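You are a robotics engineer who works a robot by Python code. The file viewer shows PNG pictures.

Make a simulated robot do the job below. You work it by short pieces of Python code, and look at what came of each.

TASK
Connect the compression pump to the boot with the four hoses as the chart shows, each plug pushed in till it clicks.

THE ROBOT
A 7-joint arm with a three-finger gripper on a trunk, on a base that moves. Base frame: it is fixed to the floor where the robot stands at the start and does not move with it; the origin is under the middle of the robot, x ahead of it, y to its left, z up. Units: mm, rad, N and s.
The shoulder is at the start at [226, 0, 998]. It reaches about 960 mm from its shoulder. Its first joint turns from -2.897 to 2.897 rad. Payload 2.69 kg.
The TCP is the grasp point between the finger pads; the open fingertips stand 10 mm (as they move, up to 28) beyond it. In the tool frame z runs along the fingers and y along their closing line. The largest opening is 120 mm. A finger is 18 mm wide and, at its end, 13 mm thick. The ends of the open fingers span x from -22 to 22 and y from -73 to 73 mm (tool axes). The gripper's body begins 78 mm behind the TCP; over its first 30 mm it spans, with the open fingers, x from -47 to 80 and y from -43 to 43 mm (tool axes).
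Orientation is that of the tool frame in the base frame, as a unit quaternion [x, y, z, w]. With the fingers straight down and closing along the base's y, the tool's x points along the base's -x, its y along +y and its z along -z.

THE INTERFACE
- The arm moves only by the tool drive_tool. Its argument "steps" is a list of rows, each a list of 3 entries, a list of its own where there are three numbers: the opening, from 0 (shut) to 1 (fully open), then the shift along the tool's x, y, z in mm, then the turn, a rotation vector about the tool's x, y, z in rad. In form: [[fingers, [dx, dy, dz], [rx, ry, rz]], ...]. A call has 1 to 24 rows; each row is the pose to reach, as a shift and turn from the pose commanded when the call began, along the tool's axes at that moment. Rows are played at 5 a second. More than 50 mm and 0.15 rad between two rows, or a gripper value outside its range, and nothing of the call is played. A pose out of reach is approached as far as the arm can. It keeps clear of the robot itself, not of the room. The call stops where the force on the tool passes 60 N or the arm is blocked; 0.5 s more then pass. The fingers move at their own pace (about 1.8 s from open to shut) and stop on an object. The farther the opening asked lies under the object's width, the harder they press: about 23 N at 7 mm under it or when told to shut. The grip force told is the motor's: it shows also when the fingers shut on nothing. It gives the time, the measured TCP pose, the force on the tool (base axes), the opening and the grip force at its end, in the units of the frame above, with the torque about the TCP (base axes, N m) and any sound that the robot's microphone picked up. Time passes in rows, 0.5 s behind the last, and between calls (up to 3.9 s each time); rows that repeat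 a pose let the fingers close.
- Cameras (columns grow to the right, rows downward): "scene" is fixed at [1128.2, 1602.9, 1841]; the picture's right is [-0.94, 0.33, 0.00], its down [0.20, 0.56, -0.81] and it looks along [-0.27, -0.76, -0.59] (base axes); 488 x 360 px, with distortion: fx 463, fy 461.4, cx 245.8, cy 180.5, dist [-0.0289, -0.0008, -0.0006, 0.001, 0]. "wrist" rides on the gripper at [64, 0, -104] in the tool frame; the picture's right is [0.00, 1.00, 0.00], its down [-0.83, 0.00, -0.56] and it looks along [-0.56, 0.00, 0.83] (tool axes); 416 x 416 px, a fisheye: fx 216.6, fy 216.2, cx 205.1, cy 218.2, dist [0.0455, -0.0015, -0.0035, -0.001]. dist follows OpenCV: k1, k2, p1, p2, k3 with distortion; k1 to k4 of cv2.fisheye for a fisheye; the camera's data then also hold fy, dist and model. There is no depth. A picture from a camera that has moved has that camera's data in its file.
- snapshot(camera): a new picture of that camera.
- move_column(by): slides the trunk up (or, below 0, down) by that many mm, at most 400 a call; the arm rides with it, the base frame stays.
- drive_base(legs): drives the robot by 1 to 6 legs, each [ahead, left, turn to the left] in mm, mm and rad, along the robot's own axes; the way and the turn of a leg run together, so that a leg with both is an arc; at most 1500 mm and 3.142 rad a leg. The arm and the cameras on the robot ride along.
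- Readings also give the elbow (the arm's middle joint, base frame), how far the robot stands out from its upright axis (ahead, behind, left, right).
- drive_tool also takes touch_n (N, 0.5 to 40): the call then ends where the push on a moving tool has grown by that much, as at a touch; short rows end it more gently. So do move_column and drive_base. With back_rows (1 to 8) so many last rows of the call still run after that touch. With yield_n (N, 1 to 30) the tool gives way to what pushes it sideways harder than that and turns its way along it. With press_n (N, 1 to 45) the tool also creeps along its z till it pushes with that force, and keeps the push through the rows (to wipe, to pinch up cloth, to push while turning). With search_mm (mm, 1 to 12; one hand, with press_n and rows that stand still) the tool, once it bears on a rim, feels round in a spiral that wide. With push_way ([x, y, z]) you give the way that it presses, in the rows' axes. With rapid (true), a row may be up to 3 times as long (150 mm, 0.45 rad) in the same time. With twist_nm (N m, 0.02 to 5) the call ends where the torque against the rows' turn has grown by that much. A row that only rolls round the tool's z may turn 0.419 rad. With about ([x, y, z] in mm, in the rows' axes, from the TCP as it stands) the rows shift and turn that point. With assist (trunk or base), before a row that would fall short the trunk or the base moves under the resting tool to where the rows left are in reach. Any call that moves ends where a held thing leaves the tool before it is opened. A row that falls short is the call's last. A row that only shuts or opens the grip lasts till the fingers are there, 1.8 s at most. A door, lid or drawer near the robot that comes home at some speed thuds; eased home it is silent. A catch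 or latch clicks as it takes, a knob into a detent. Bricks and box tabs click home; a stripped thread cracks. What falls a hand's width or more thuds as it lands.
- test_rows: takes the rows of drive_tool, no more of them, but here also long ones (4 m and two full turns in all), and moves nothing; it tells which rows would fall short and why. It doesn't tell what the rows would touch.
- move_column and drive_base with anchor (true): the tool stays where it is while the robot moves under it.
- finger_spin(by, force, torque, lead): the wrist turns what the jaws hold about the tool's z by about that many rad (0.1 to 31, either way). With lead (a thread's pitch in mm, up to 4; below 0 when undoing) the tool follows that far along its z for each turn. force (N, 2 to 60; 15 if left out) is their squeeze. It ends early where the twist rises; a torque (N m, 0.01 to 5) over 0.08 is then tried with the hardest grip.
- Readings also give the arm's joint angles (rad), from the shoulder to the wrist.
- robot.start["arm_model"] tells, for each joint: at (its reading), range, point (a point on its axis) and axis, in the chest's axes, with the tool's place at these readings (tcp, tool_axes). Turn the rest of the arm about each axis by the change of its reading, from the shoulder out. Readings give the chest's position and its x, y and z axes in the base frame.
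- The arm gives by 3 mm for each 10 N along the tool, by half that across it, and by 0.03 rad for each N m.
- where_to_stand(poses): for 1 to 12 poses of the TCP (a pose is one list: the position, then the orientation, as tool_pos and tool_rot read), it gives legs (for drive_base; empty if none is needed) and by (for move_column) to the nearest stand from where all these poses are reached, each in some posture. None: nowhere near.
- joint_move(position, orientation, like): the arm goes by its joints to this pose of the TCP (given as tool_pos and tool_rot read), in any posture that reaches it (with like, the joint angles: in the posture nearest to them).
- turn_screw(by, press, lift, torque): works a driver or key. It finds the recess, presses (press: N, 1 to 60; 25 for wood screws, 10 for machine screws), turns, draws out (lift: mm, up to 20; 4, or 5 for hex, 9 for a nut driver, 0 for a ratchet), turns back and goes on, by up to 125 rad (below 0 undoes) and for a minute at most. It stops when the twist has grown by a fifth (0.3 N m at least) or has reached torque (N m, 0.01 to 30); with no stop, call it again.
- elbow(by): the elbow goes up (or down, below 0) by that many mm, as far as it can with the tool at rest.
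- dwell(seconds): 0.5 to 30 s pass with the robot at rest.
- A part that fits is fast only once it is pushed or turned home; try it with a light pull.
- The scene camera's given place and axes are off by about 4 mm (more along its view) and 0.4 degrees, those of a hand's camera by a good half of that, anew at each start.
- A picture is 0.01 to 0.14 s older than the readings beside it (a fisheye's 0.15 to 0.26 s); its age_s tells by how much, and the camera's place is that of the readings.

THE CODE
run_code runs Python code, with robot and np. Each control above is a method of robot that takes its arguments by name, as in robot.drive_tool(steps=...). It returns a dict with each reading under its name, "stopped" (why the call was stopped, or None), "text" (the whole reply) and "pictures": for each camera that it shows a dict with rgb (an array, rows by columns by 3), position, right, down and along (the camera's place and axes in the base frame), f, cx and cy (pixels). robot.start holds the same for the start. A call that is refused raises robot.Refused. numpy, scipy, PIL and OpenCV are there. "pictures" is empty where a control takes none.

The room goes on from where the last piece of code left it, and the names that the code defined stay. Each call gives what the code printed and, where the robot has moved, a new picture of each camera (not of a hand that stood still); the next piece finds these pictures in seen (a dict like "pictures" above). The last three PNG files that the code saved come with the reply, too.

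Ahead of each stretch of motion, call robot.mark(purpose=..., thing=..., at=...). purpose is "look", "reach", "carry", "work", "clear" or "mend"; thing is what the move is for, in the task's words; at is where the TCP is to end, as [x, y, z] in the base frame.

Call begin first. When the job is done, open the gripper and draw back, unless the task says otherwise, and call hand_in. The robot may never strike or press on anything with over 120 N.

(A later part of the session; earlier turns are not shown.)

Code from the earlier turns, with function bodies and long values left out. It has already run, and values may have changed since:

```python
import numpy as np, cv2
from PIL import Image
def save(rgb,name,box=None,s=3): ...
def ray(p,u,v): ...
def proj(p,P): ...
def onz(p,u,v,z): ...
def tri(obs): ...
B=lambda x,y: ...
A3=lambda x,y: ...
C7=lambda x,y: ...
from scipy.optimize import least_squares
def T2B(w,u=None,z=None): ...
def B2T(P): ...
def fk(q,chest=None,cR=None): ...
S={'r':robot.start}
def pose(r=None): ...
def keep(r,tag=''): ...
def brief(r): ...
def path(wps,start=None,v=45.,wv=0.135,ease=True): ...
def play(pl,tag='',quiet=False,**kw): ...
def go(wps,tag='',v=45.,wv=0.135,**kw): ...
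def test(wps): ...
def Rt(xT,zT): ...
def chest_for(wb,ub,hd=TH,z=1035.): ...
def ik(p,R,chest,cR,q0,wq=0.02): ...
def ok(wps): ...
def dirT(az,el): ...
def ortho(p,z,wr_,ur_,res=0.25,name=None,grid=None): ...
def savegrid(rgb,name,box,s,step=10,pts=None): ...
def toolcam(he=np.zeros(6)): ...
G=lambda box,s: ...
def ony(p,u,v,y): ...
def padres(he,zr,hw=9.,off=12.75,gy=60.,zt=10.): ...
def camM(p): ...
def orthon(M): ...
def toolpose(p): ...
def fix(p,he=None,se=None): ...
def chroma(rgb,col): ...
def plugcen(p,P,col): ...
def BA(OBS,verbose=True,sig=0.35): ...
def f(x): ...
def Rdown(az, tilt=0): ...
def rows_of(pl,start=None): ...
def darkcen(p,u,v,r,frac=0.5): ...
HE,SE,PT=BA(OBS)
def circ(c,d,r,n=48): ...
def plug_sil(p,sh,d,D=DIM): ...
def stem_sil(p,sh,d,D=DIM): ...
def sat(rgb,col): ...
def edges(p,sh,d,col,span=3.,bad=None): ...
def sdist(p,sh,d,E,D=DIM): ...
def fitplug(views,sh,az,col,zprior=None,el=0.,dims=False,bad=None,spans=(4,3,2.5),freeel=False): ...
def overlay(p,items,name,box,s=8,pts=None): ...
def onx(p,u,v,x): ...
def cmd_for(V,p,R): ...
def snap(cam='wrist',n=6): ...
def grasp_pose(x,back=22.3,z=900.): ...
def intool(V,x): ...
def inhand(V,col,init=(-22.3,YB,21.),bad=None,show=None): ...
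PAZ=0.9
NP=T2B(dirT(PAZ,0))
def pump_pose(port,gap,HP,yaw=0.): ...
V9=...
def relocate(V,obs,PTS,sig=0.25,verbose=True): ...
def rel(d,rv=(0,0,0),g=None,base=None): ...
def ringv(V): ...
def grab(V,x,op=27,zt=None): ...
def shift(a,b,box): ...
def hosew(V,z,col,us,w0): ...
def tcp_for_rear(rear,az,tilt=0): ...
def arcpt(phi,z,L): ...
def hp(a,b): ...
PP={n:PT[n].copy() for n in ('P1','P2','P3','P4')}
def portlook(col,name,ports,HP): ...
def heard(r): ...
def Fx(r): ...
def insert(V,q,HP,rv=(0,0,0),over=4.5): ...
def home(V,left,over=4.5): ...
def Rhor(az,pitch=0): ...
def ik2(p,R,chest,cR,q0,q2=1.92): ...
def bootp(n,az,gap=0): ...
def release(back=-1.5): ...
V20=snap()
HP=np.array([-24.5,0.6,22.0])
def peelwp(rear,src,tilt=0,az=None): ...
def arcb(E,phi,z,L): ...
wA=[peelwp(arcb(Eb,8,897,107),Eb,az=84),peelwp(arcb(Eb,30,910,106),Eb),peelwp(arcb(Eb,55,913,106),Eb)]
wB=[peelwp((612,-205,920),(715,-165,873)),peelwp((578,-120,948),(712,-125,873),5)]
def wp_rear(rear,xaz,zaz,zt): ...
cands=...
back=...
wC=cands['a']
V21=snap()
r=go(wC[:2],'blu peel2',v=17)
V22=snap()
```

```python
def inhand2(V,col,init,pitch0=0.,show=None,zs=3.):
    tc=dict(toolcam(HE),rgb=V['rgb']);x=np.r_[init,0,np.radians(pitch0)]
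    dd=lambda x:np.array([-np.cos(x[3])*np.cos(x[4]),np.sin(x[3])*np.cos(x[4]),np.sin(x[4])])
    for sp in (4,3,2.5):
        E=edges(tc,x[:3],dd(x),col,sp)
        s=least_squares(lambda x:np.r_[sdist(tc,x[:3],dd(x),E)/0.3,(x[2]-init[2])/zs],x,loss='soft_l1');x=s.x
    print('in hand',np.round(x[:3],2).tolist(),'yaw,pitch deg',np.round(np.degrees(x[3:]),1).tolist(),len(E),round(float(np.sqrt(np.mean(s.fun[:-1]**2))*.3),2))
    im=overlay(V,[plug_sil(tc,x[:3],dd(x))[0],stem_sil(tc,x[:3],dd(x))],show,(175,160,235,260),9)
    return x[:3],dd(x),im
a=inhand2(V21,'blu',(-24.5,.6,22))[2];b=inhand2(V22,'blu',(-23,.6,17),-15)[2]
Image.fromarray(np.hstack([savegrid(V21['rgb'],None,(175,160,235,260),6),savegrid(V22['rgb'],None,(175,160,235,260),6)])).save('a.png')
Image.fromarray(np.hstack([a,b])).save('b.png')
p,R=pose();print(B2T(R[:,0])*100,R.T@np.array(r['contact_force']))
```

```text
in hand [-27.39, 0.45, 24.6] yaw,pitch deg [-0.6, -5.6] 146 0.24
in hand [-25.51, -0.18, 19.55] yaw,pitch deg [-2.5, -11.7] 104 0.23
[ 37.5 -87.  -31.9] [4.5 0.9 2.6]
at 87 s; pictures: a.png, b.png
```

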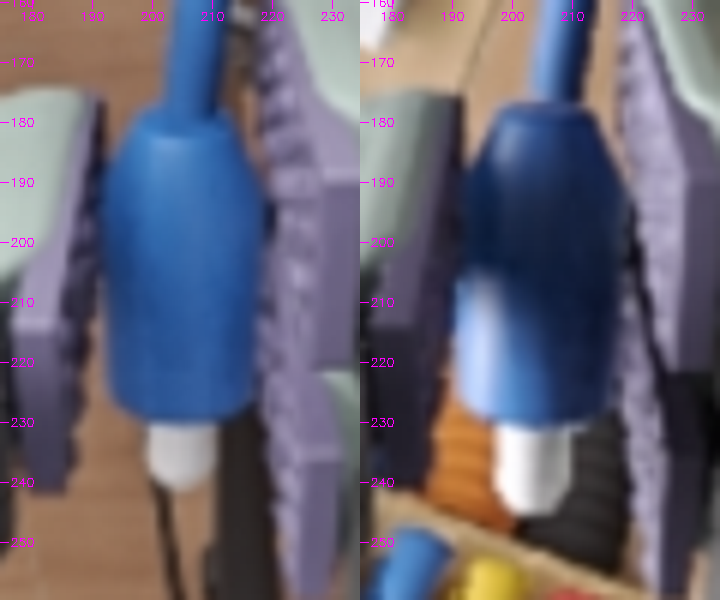

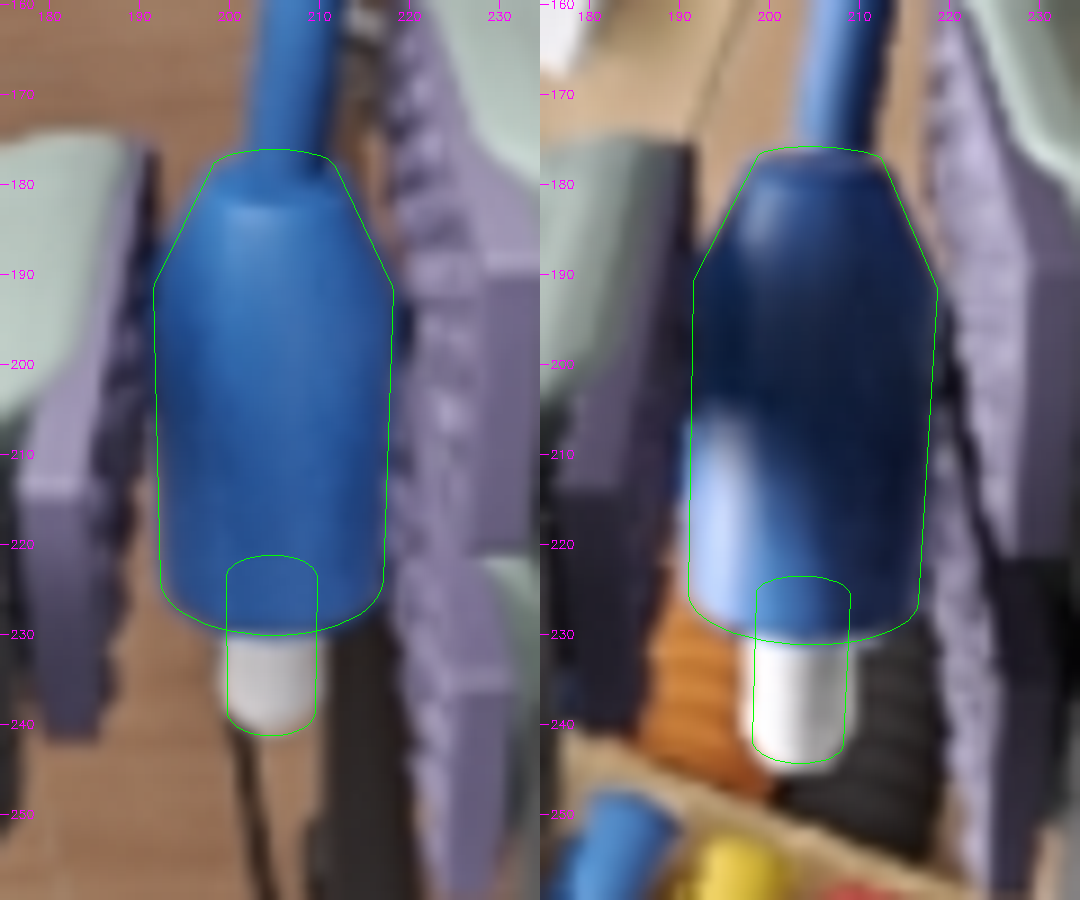

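```python
wD=[wp_rear((642,268,1062),-76,76,48),wp_rear((662,362,1085),-82,82,55)]
if ok(wD+back):
    r=go(wD,'blu peel3',v=14)
    V23=snap();save(V23['rgb'],'a.png',None,3)
    inhand2(V23,'blu',(-24,.6,20),-8,show='b.png')
    save(snap('scene')['rgb'],'c.png',(140,50,340,270),5)
```

```text
test: would fall short: row 1, 2 (row 1: the arm would meet the robot's body; short by 5.0 mm and 0.07 rad; another posture of the arm reaches the last pose; with assist the robot looks for a place from which the rows are in reach)
at 87 s; pictures: scene, wrist
```

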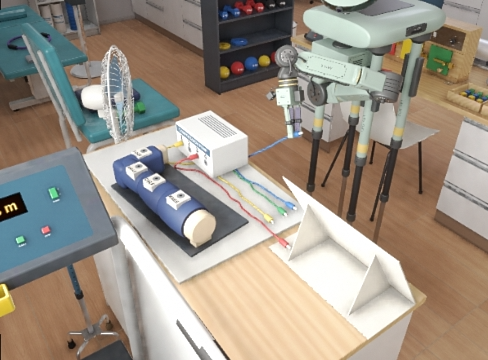

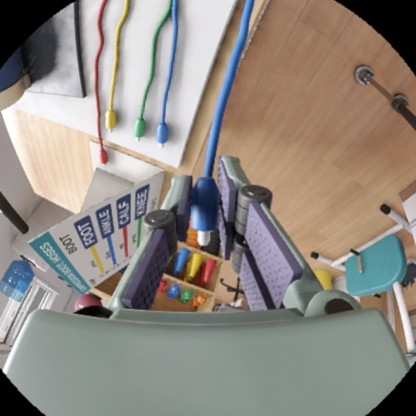

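```python
cands=[[wp_rear((648,290,1040),-76,72,45),wp_rear((662,385,1050),-83,78,50)],
       [wp_rear((655,290,1040),-76,62,45),wp_rear((668,385,1050),-83,66,50)],
       [wp_rear((655,300,1030),-76,62,38),wp_rear((668,392,1030),-83,66,42)]]
for wD in cands:
    if ok(wD+back):
        r=go(wD,'blu peel3',v=14)
        V23=snap();save(V23['rgb'],'a.png',None,3)
        inhand2(V23,'blu',(-24,.6,20),-8,show='b.png')
        save(snap('scene')['rgb'],'c.png',(140,50,340,270),5)
        break
```

```text
test: every row is in reach
stop: None | T [ 656.5  375.7 1069.3] | F(T) [ 0.4 -0.2 -0.6] | tq [0.01, 0.01, 0.0] | gap 18.0 23.0 | q [-1.599, 1.979, 1.316, 1.984, 1.962, 1.789, 0.963] | elbow [ 281.8  327.2 1186.2]
   >> joints allow a turn about the tool's z of: [0.0, -4.014]
in hand [-24.38, -0.56, 17.86] yaw,pitch deg [-3.6, -12.8] 129 0.35
at 94 s; pictures: scene, wrist, a.png, b.png, c.png
```

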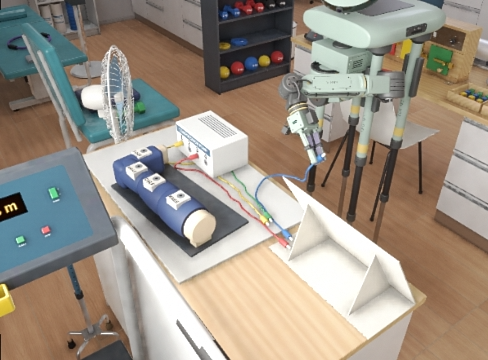

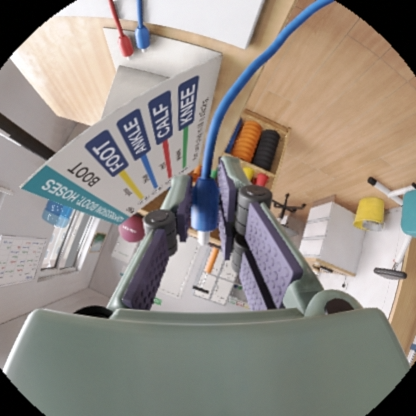

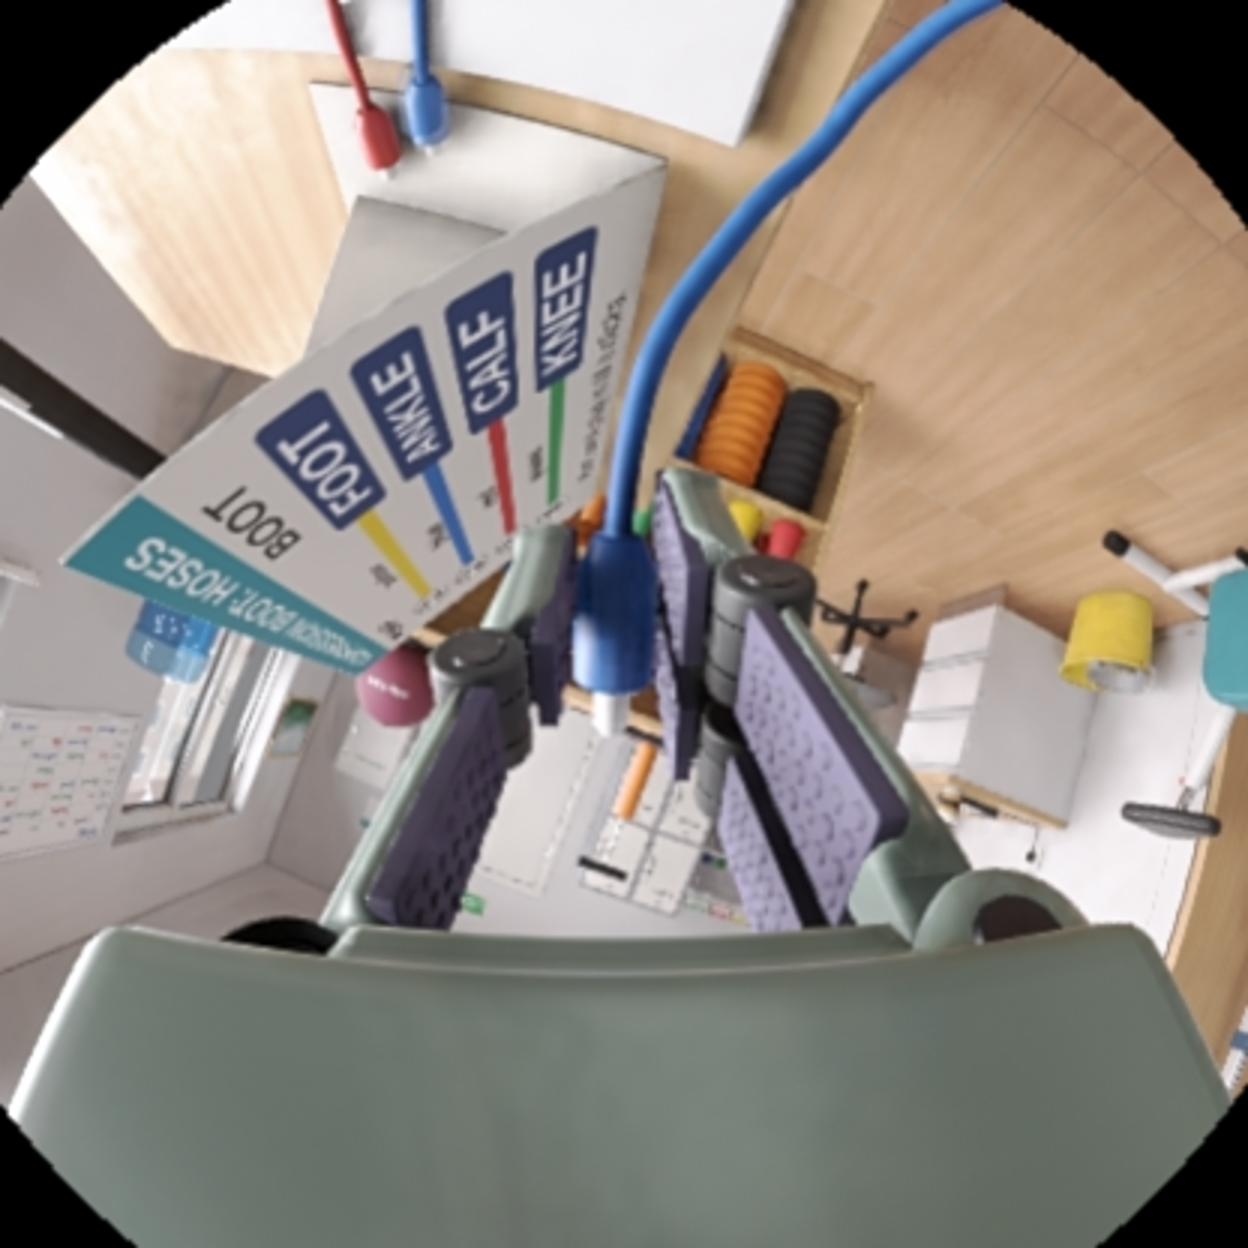

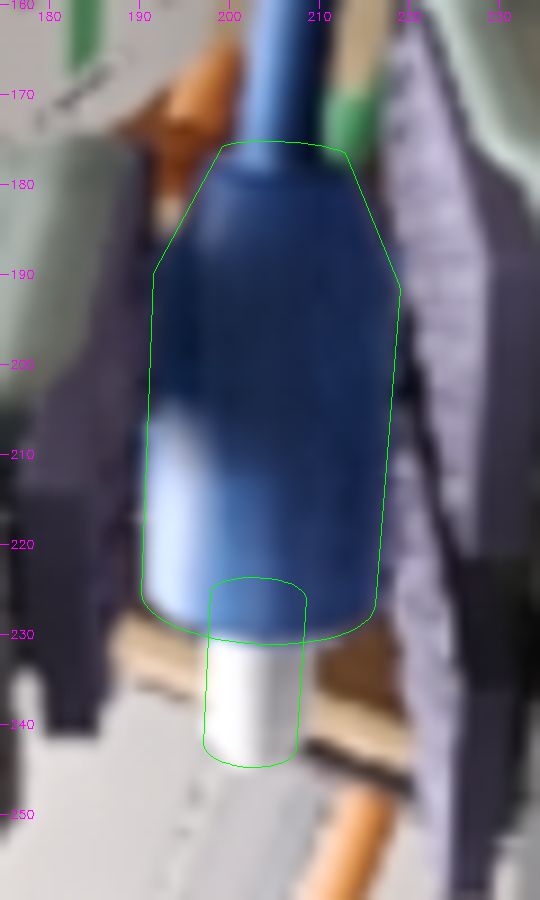

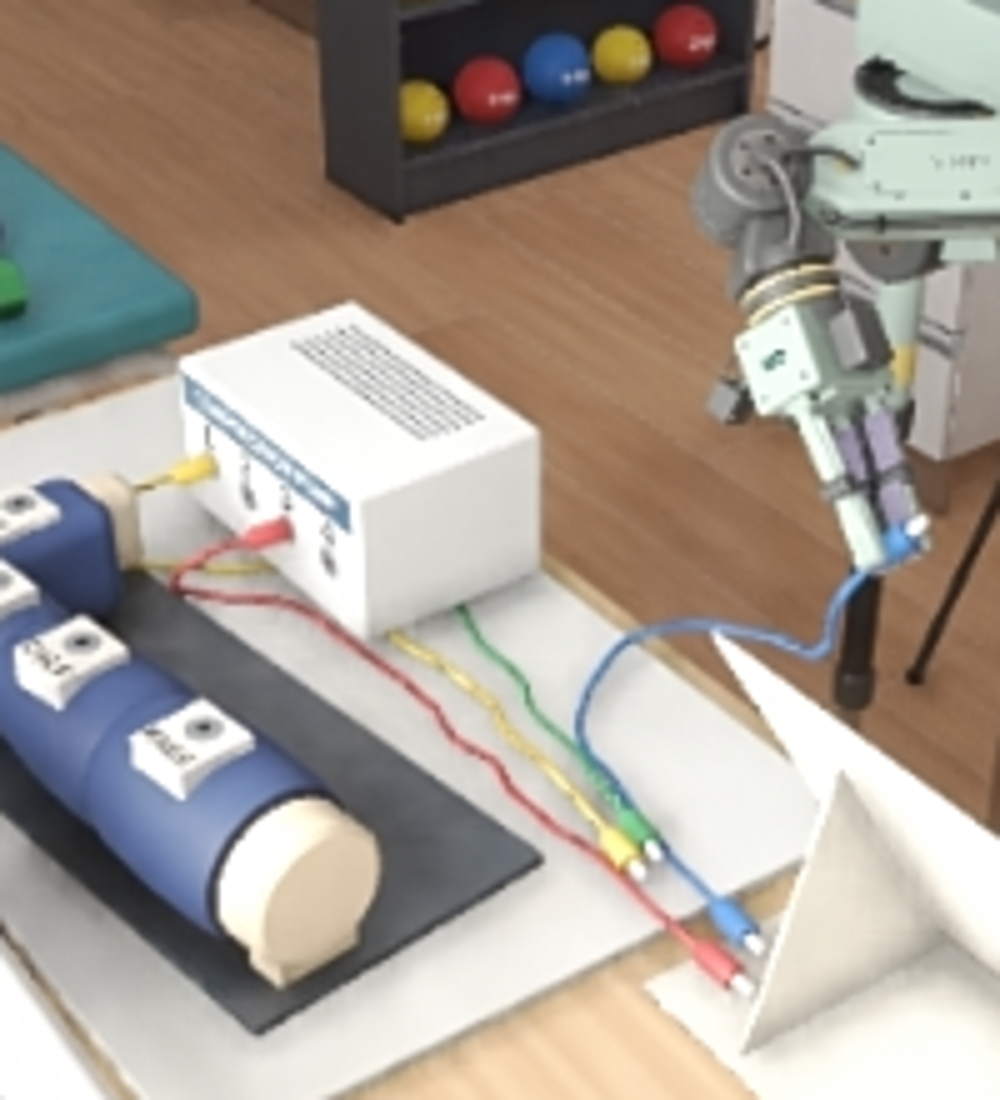

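```python
wE=[wp_rear((720,150,1105),-55,30,22),wp_rear((790,-60,1095),-22,-5,16),wp_rear((855,-195,1065),5,-20,14)]
wF=[wp_rear((915,-105,1005),3,0,3),wp_rear((910,-82,930),0.9,0,0)]
if ok(wE+wF):
    robot.mark(purpose='carry',thing='blue hose plug to pump port 2',at=pump_pose(PP['P2'],0,HP)[0].tolist())
    r=go(wE,'blu over',v=32)
    V24=snap();save(V24['rgb'],'a.png',None,3)
    inhand2(V24,'blu',(-24,.6,20),-8,show='b.png')
    save(snap('scene')['rgb'],'c.png',(120,50,320,270),5)
```

```text
test: every row is in reach
stop: None | T [ 841.4 -195.4 1082.7] | F(T) [-0.  -0.4  0.1] | tq [-0.0, 0.02, 0.03] | gap 18.0 22.6 | q [-0.377, 1.979, 1.346, 1.265, 1.379, 1.696, -1.058] | elbow [ 572.9   89.7 1187.8]
   >> joints allow a turn about the tool's z of: [4.014, -1.92]
in hand [-25.73, -0.12, 22.06] yaw,pitch deg [-2.3, -4.8] 149 0.16
at 99 s; pictures: scene, wrist, a.png, b.png, c.png
```

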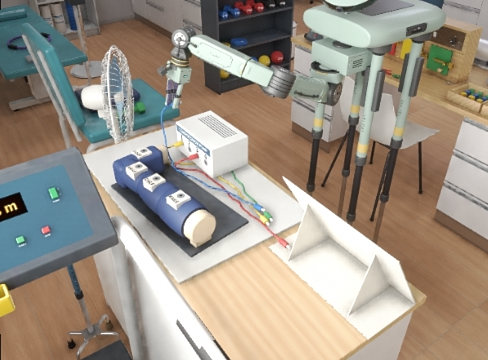

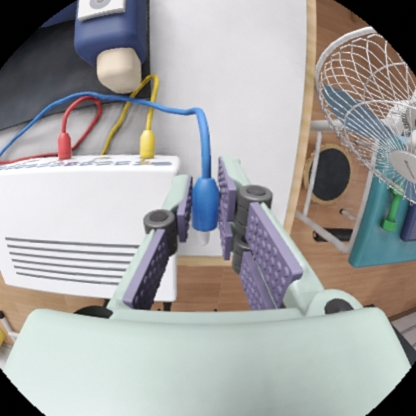

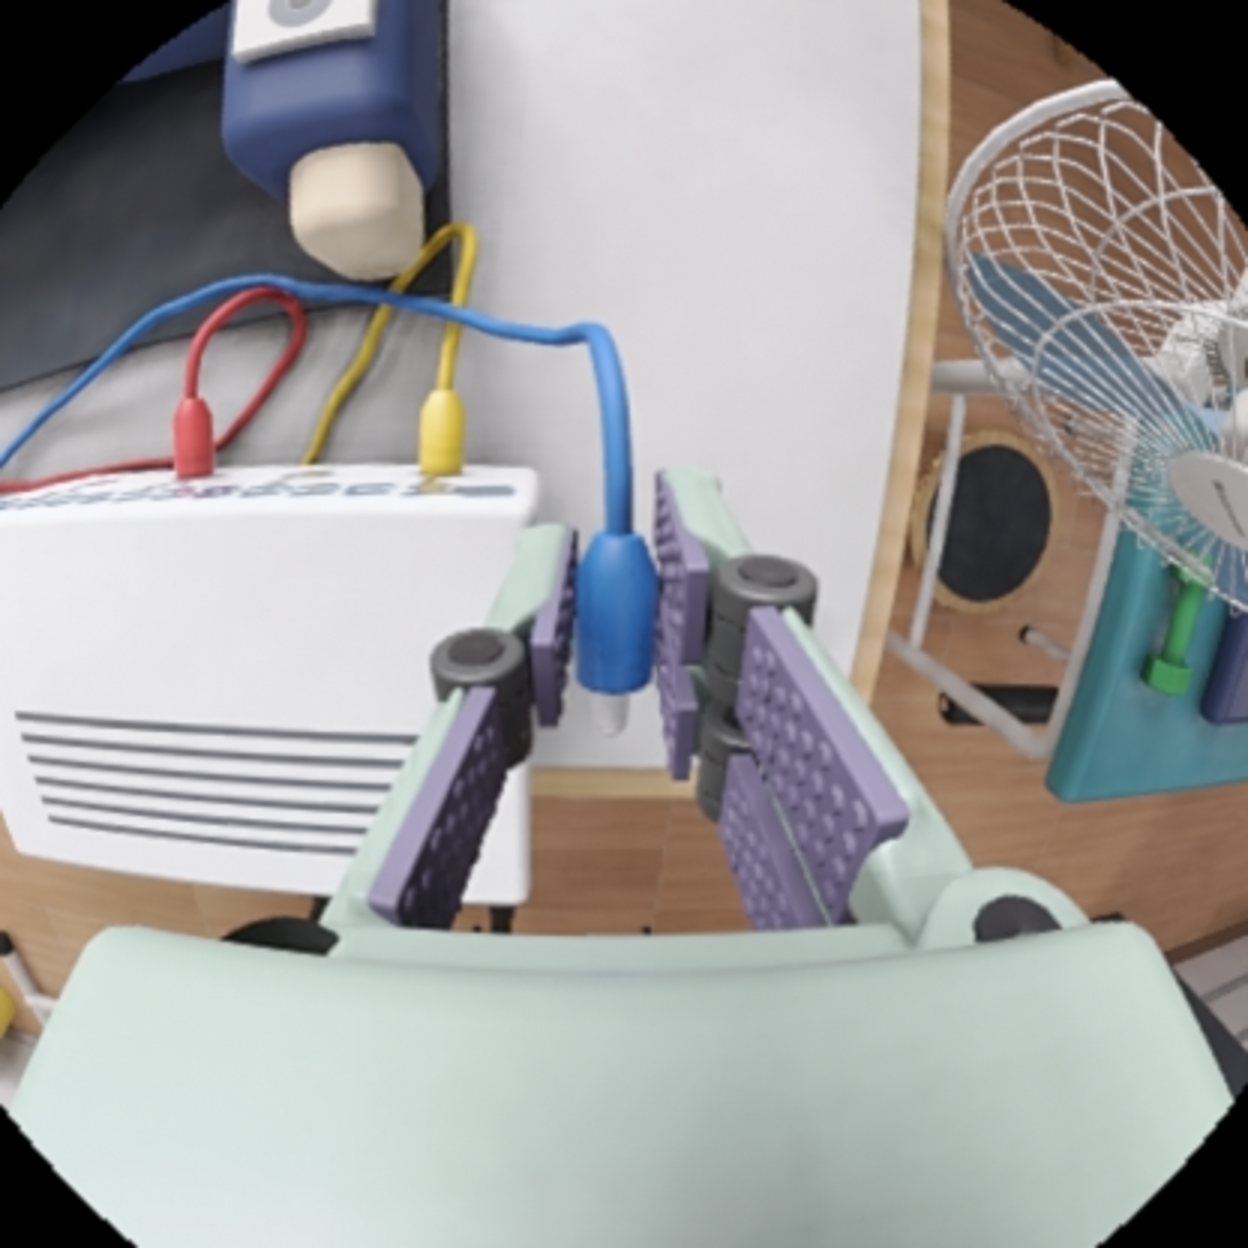

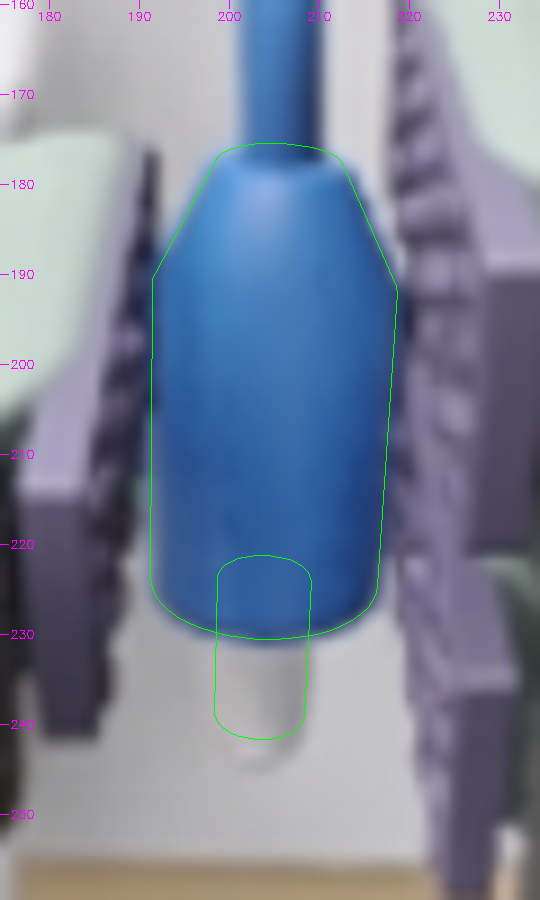

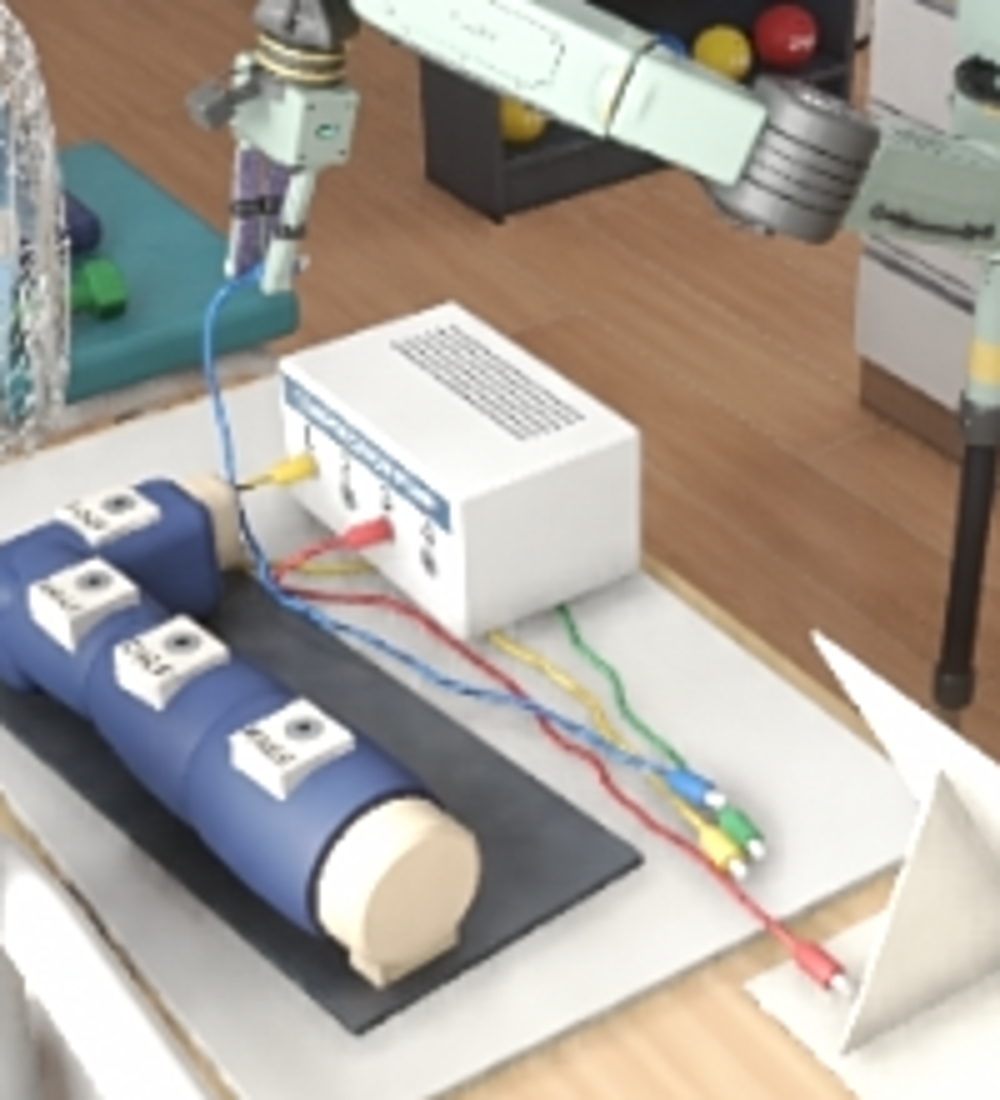

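```python
tc=toolcam(HE)
def feats(x,z,pd):
    p=np.radians(pd);d=np.array([-np.cos(p),0,np.sin(p)]);sh=np.array([x,0.3,z])
    v=lambda c,r:proj(tc,circ(c,d,r,200))[:,1].max()
    return np.array([v(sh-d*34.5,4.5),v(sh,9),max(v(sh+d*12,4),v(sh+d*13.5,2.8))])
def prof(V,u0=202,u1=207):
    return V['rgb'][170:252,u0:u1].mean(1)
im=np.hstack([savegrid(V['rgb'],None,(185,168,225,252),9,10) for V in (V9,V20,V21,V24)]);Image.fromarray(im).save('a.png')
print('red V9',feats(-21.7,22.3,0),'blue V20',feats(-24.5,22,0))
for pd in (-2,-5,-8,-11,-14,-17):
    p=np.radians(pd);x,z=-7-17.5*np.cos(p),22+17.5*np.sin(p);print(pd,round(x,1),round(z,1),feats(x,z,pd))
```

```text
red V9 [175.9 226.5 236.4] blue V20 [180.3 230.1 239.6]
-2 -24.5 21.4 [179.7 230.2 240.4]
-5 -24.4 20.5 [178.8 230.4 241.6]
-8 -24.3 19.6 [178.  230.5 242.7]
-11 -24.2 18.7 [177.3 230.5 243.7]
-14 -24.0 17.8 [176.7 230.4 244.6]
-17 -23.7 16.9 [176.2 230.3 245.4]
at 99 s; pictures: a.png
```

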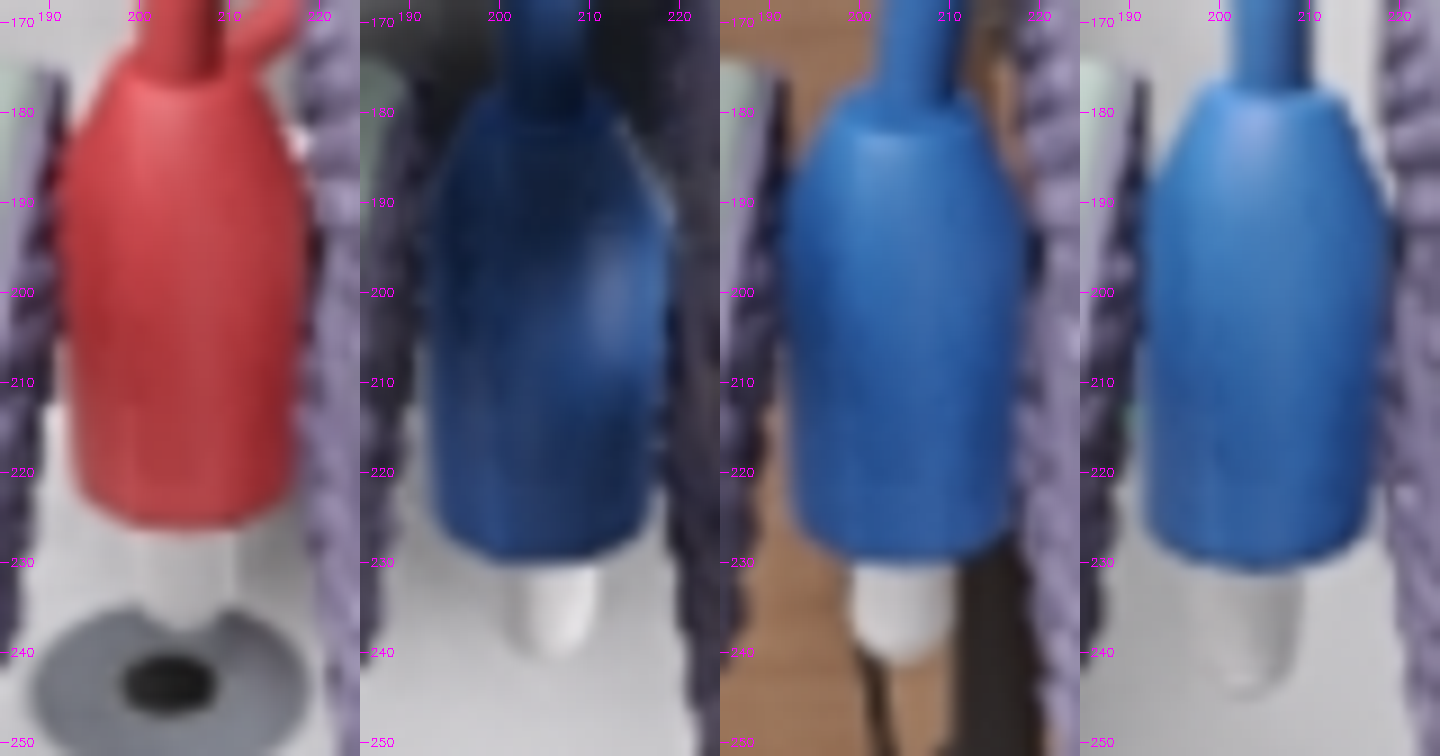

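```python
TIP=np.array([-37.0,-0.7,15.1])
Rp=Rdown(PAZ-1.5,-7);pp=PP['P2']+NP*11-Rp@TIP
print(B2T(pp))
wps=[wp_rear((925,-130,1020),3,0,8),(pp+T2B(6,-4,35),Rp,0),(pp,Rp,0),(pp,Rp,0)]
if ok(wps):
    r=go(wps,'blu pre',v=25)
    V25,q,H=portlook('blu','P2',['P2','P4'],np.array([-24.1,0,18]))
    save(snap('scene')['rgb'],'c.png',(120,90,320,270),6)
```

```text
[895.9 -83.4 945.4]
test: every row is in reach
stop: None | T [894.4 -83.7 944.8] | F(T) [-1.6  0.5  0.7] | tq [-0.05, -0.06, -0.05] | gap 18.0 23.1 | q [-0.49, 1.794, 1.492, 1.216, 1.466, 1.63, -0.726] | elbow [ 583.7  133.6 1119.2]
   >> joints allow a turn about the tool's z of: [3.665, -2.269]
reloc [0.43, 0.77, 0.14] [0.5, 0.1, 0.2] [-0.01, -0.07, -0.04, 0.06]
port in tool [-46.74, -0.78, 15.9] normal [-1.4, 6.7]
in hand [-25.18, 0.27, 29.47] yaw,pitch deg [-1.2, 18.9] 128 0.12
at 104 s; pictures: scene, wrist, b.png, a.png, c.png
```

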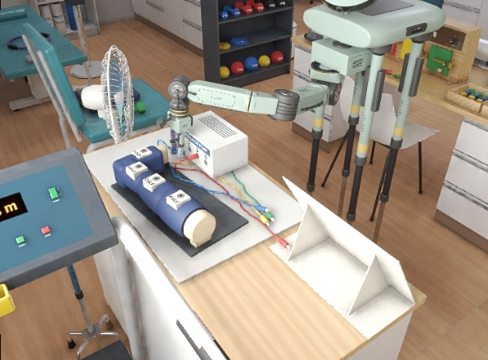

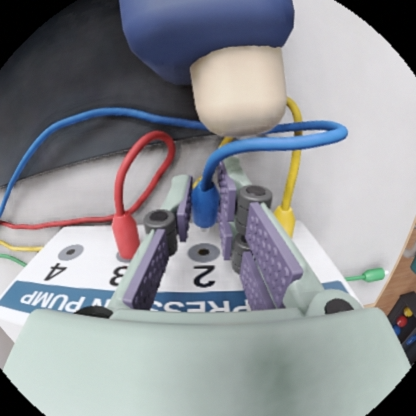

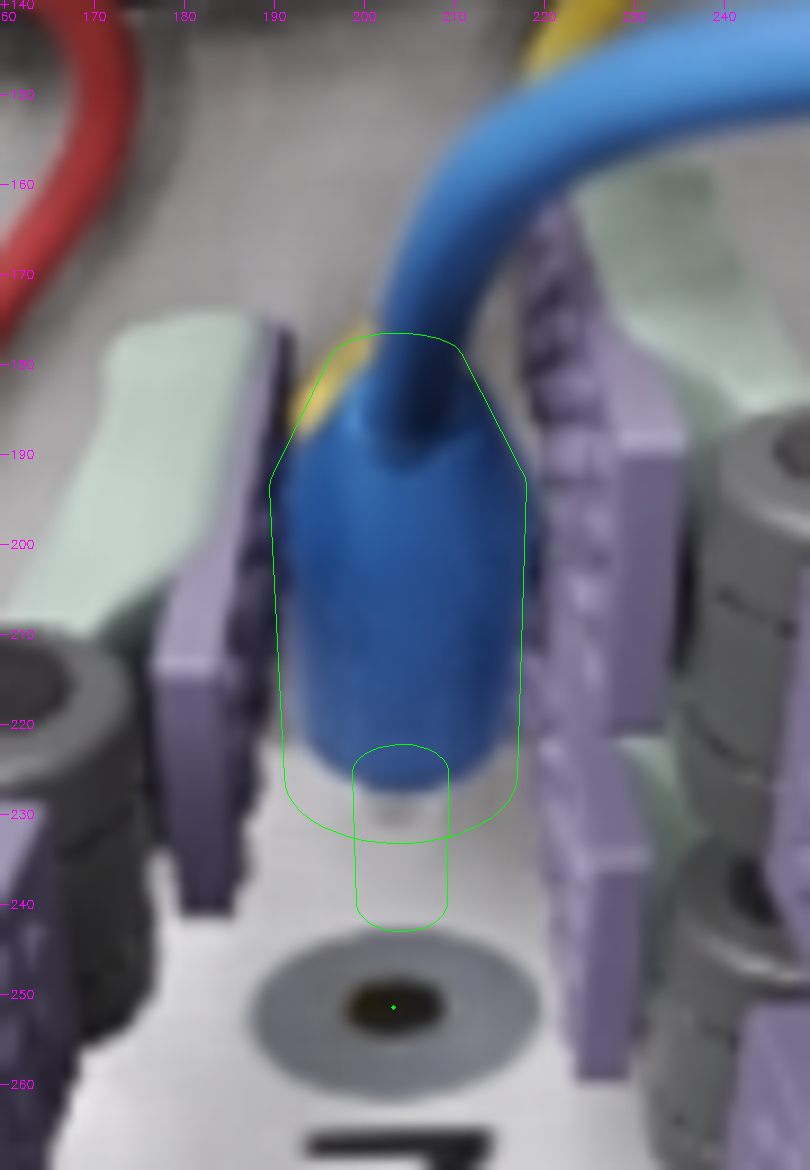

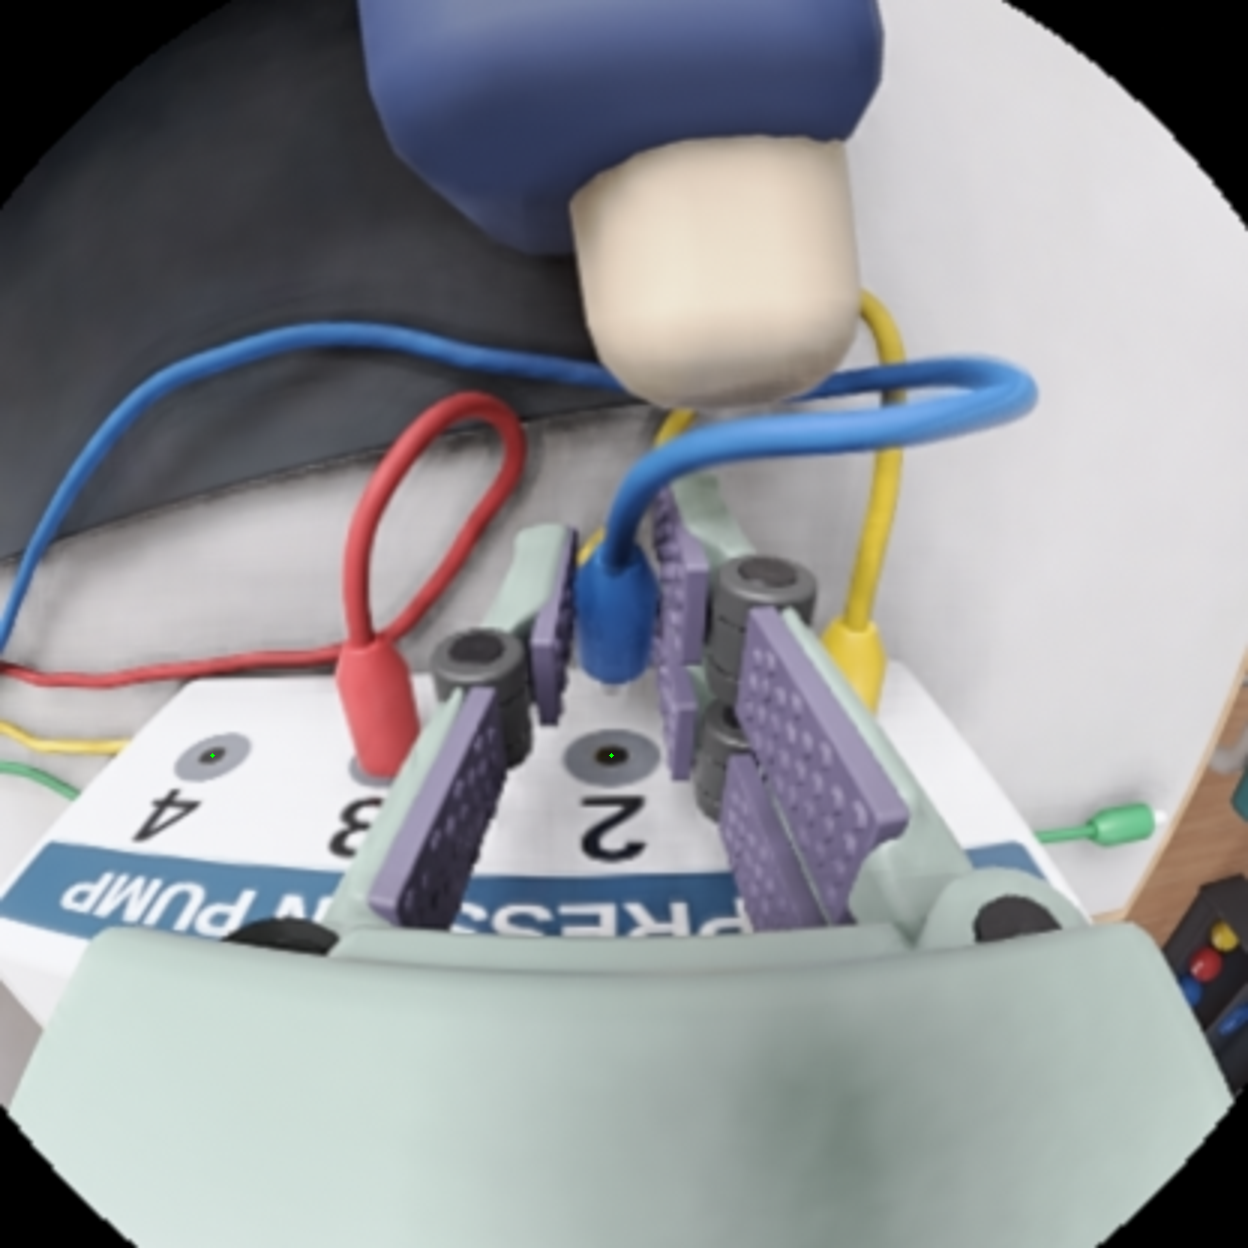

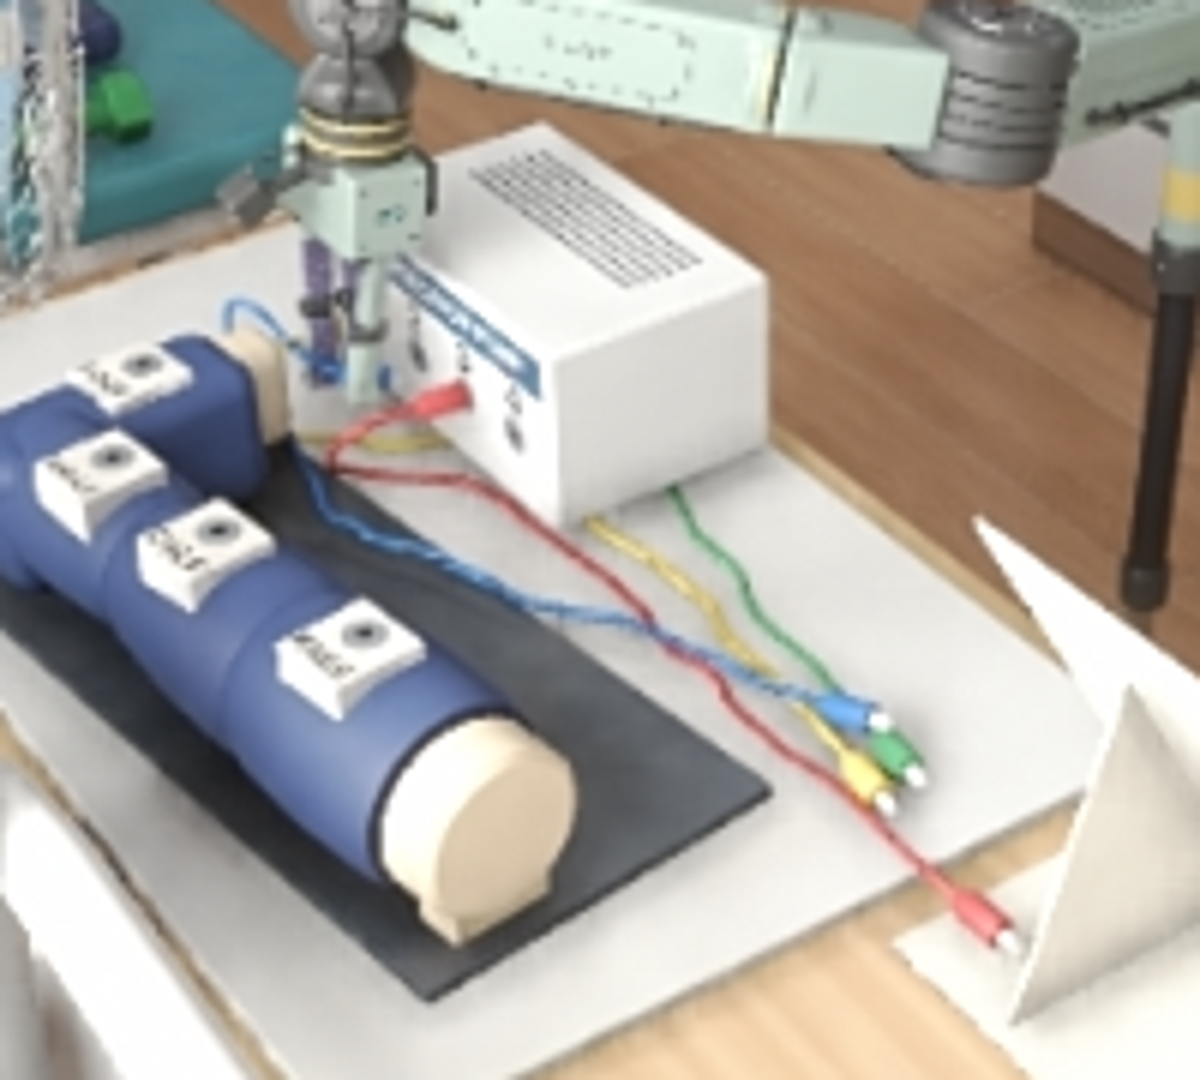

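```python
OFF=np.array([1.2,0.05,1.25])
def solve3(obs,z0=22.,xp0=-6.,L0=24.5):
    """pivot about (xp,z0), axial slip s, pitch"""
    def pos(x):
        p=np.radians(x[0]);l=L0+x[1]+x[2];return x[1]-l*np.cos(p),z0+x[3]+l*np.sin(p)
    f=lambda x:np.r_[(feats(*pos(x),x[0])+OFF-obs)/0.4,(x[1]-xp0)/3,x[2]/0.7,x[3]/0.7]
    s=least_squares(f,[0,xp0,0,0],diff_step=None);x=s.x;sx,sz=pos(x);p=np.radians(x[0])
    tip=np.array([sx-13.5*np.cos(p),sz+13.5*np.sin(p)])
    print('pitch',round(x[0],1),'pivot',np.round(x[1:],1),'shoulder',round(sx,1),round(sz,1),'tip',tip,'res',np.round(s.fun[:3]*.4,2))
    return x[0],np.array([sx,sz]),tip
print(solve3(np.array([177.6,231.1,245.3]))[0])
pd,shp,tip=solve3(np.array([191.7,227.7,232.0]))
robot.mark(purpose='mend',thing='blue hose plug, tipped in the fingers',at=(PP['P2']+T2B(38,0,25)).tolist())
r=keep(robot.drive_base(legs=[[120,30,0]],anchor=True));brief(r);S['cmd']=pose()
TIP=np.array([tip[0],0.1,tip[1]])
Rp=Rdown(PAZ-1,16);pp=PP['P2']+NP*8-Rp@TIP;print(B2T(pp))
wps=[(pp,Rp,0),(pp,Rp,0)]
if ok(wps):
    r=go(wps,'blu pre2',v=10,wv=0.08)
    V26,q,H=portlook('blu','P2',['P2','P4'],np.array([shp[0],0,shp[1]]))
    savegrid(V26['rgb'],'b.png',(180,168,230,262),11,10)
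    save(snap('scene')['rgb'],'c.png',(120,90,320,270),6)
```

```text
pitch -12.7 pivot [-5.  -0.3 -0.2] shoulder -23.7 17.6 tip [-36.9  14.7] res [ 0.4 -0.5  0.2]
-12.662336282766333
pitch 21.7 pivot [-9.1  0.5 -0.3] shoulder -23.8 27.5 tip [-36.4  32.5] res [-0.1  0.2 -0.2]
stop: None | T [895.1 -82.  945.6] | F(T) [-0.9 -0.7  0.9] | tq [-0.03, -0.03, -0.06] | gap 18.0 22.7 | q [-0.668, 1.815, 1.412, 1.724, 1.41, 1.628, -1.07] | elbow [ 674.5  221.2 1130.3]
[901.9 -82.3 947.1]
test: every row is in reach
stop: None | T [901.7 -82.4 948. ] | F(T) [-1.7  0.9  0.2] | tq [0.01, -0.02, 0.0] | gap 18.0 23.0 | q [-0.476, 1.833, 1.541, 1.295, 1.11, 1.861, -0.867] | elbow [ 702.9  158.5 1129.9]
   >> joints allow a turn about the tool's z of: [3.84, -2.269]
reloc [1.2, 1.8, -1.35] [3.8, 0.7, 2.2] [-0.09, -0.61, -0.02, 0.57]
port in tool [-44.39, 1.39, 35.4] normal [-0.9, -15.9]
in hand [-26.57, 0.18, 30.99] yaw,pitch deg [-1.5, 16.3] 130 0.2
at 109 s; pictures: scene, wrist, a.png, b.png, c.png
```

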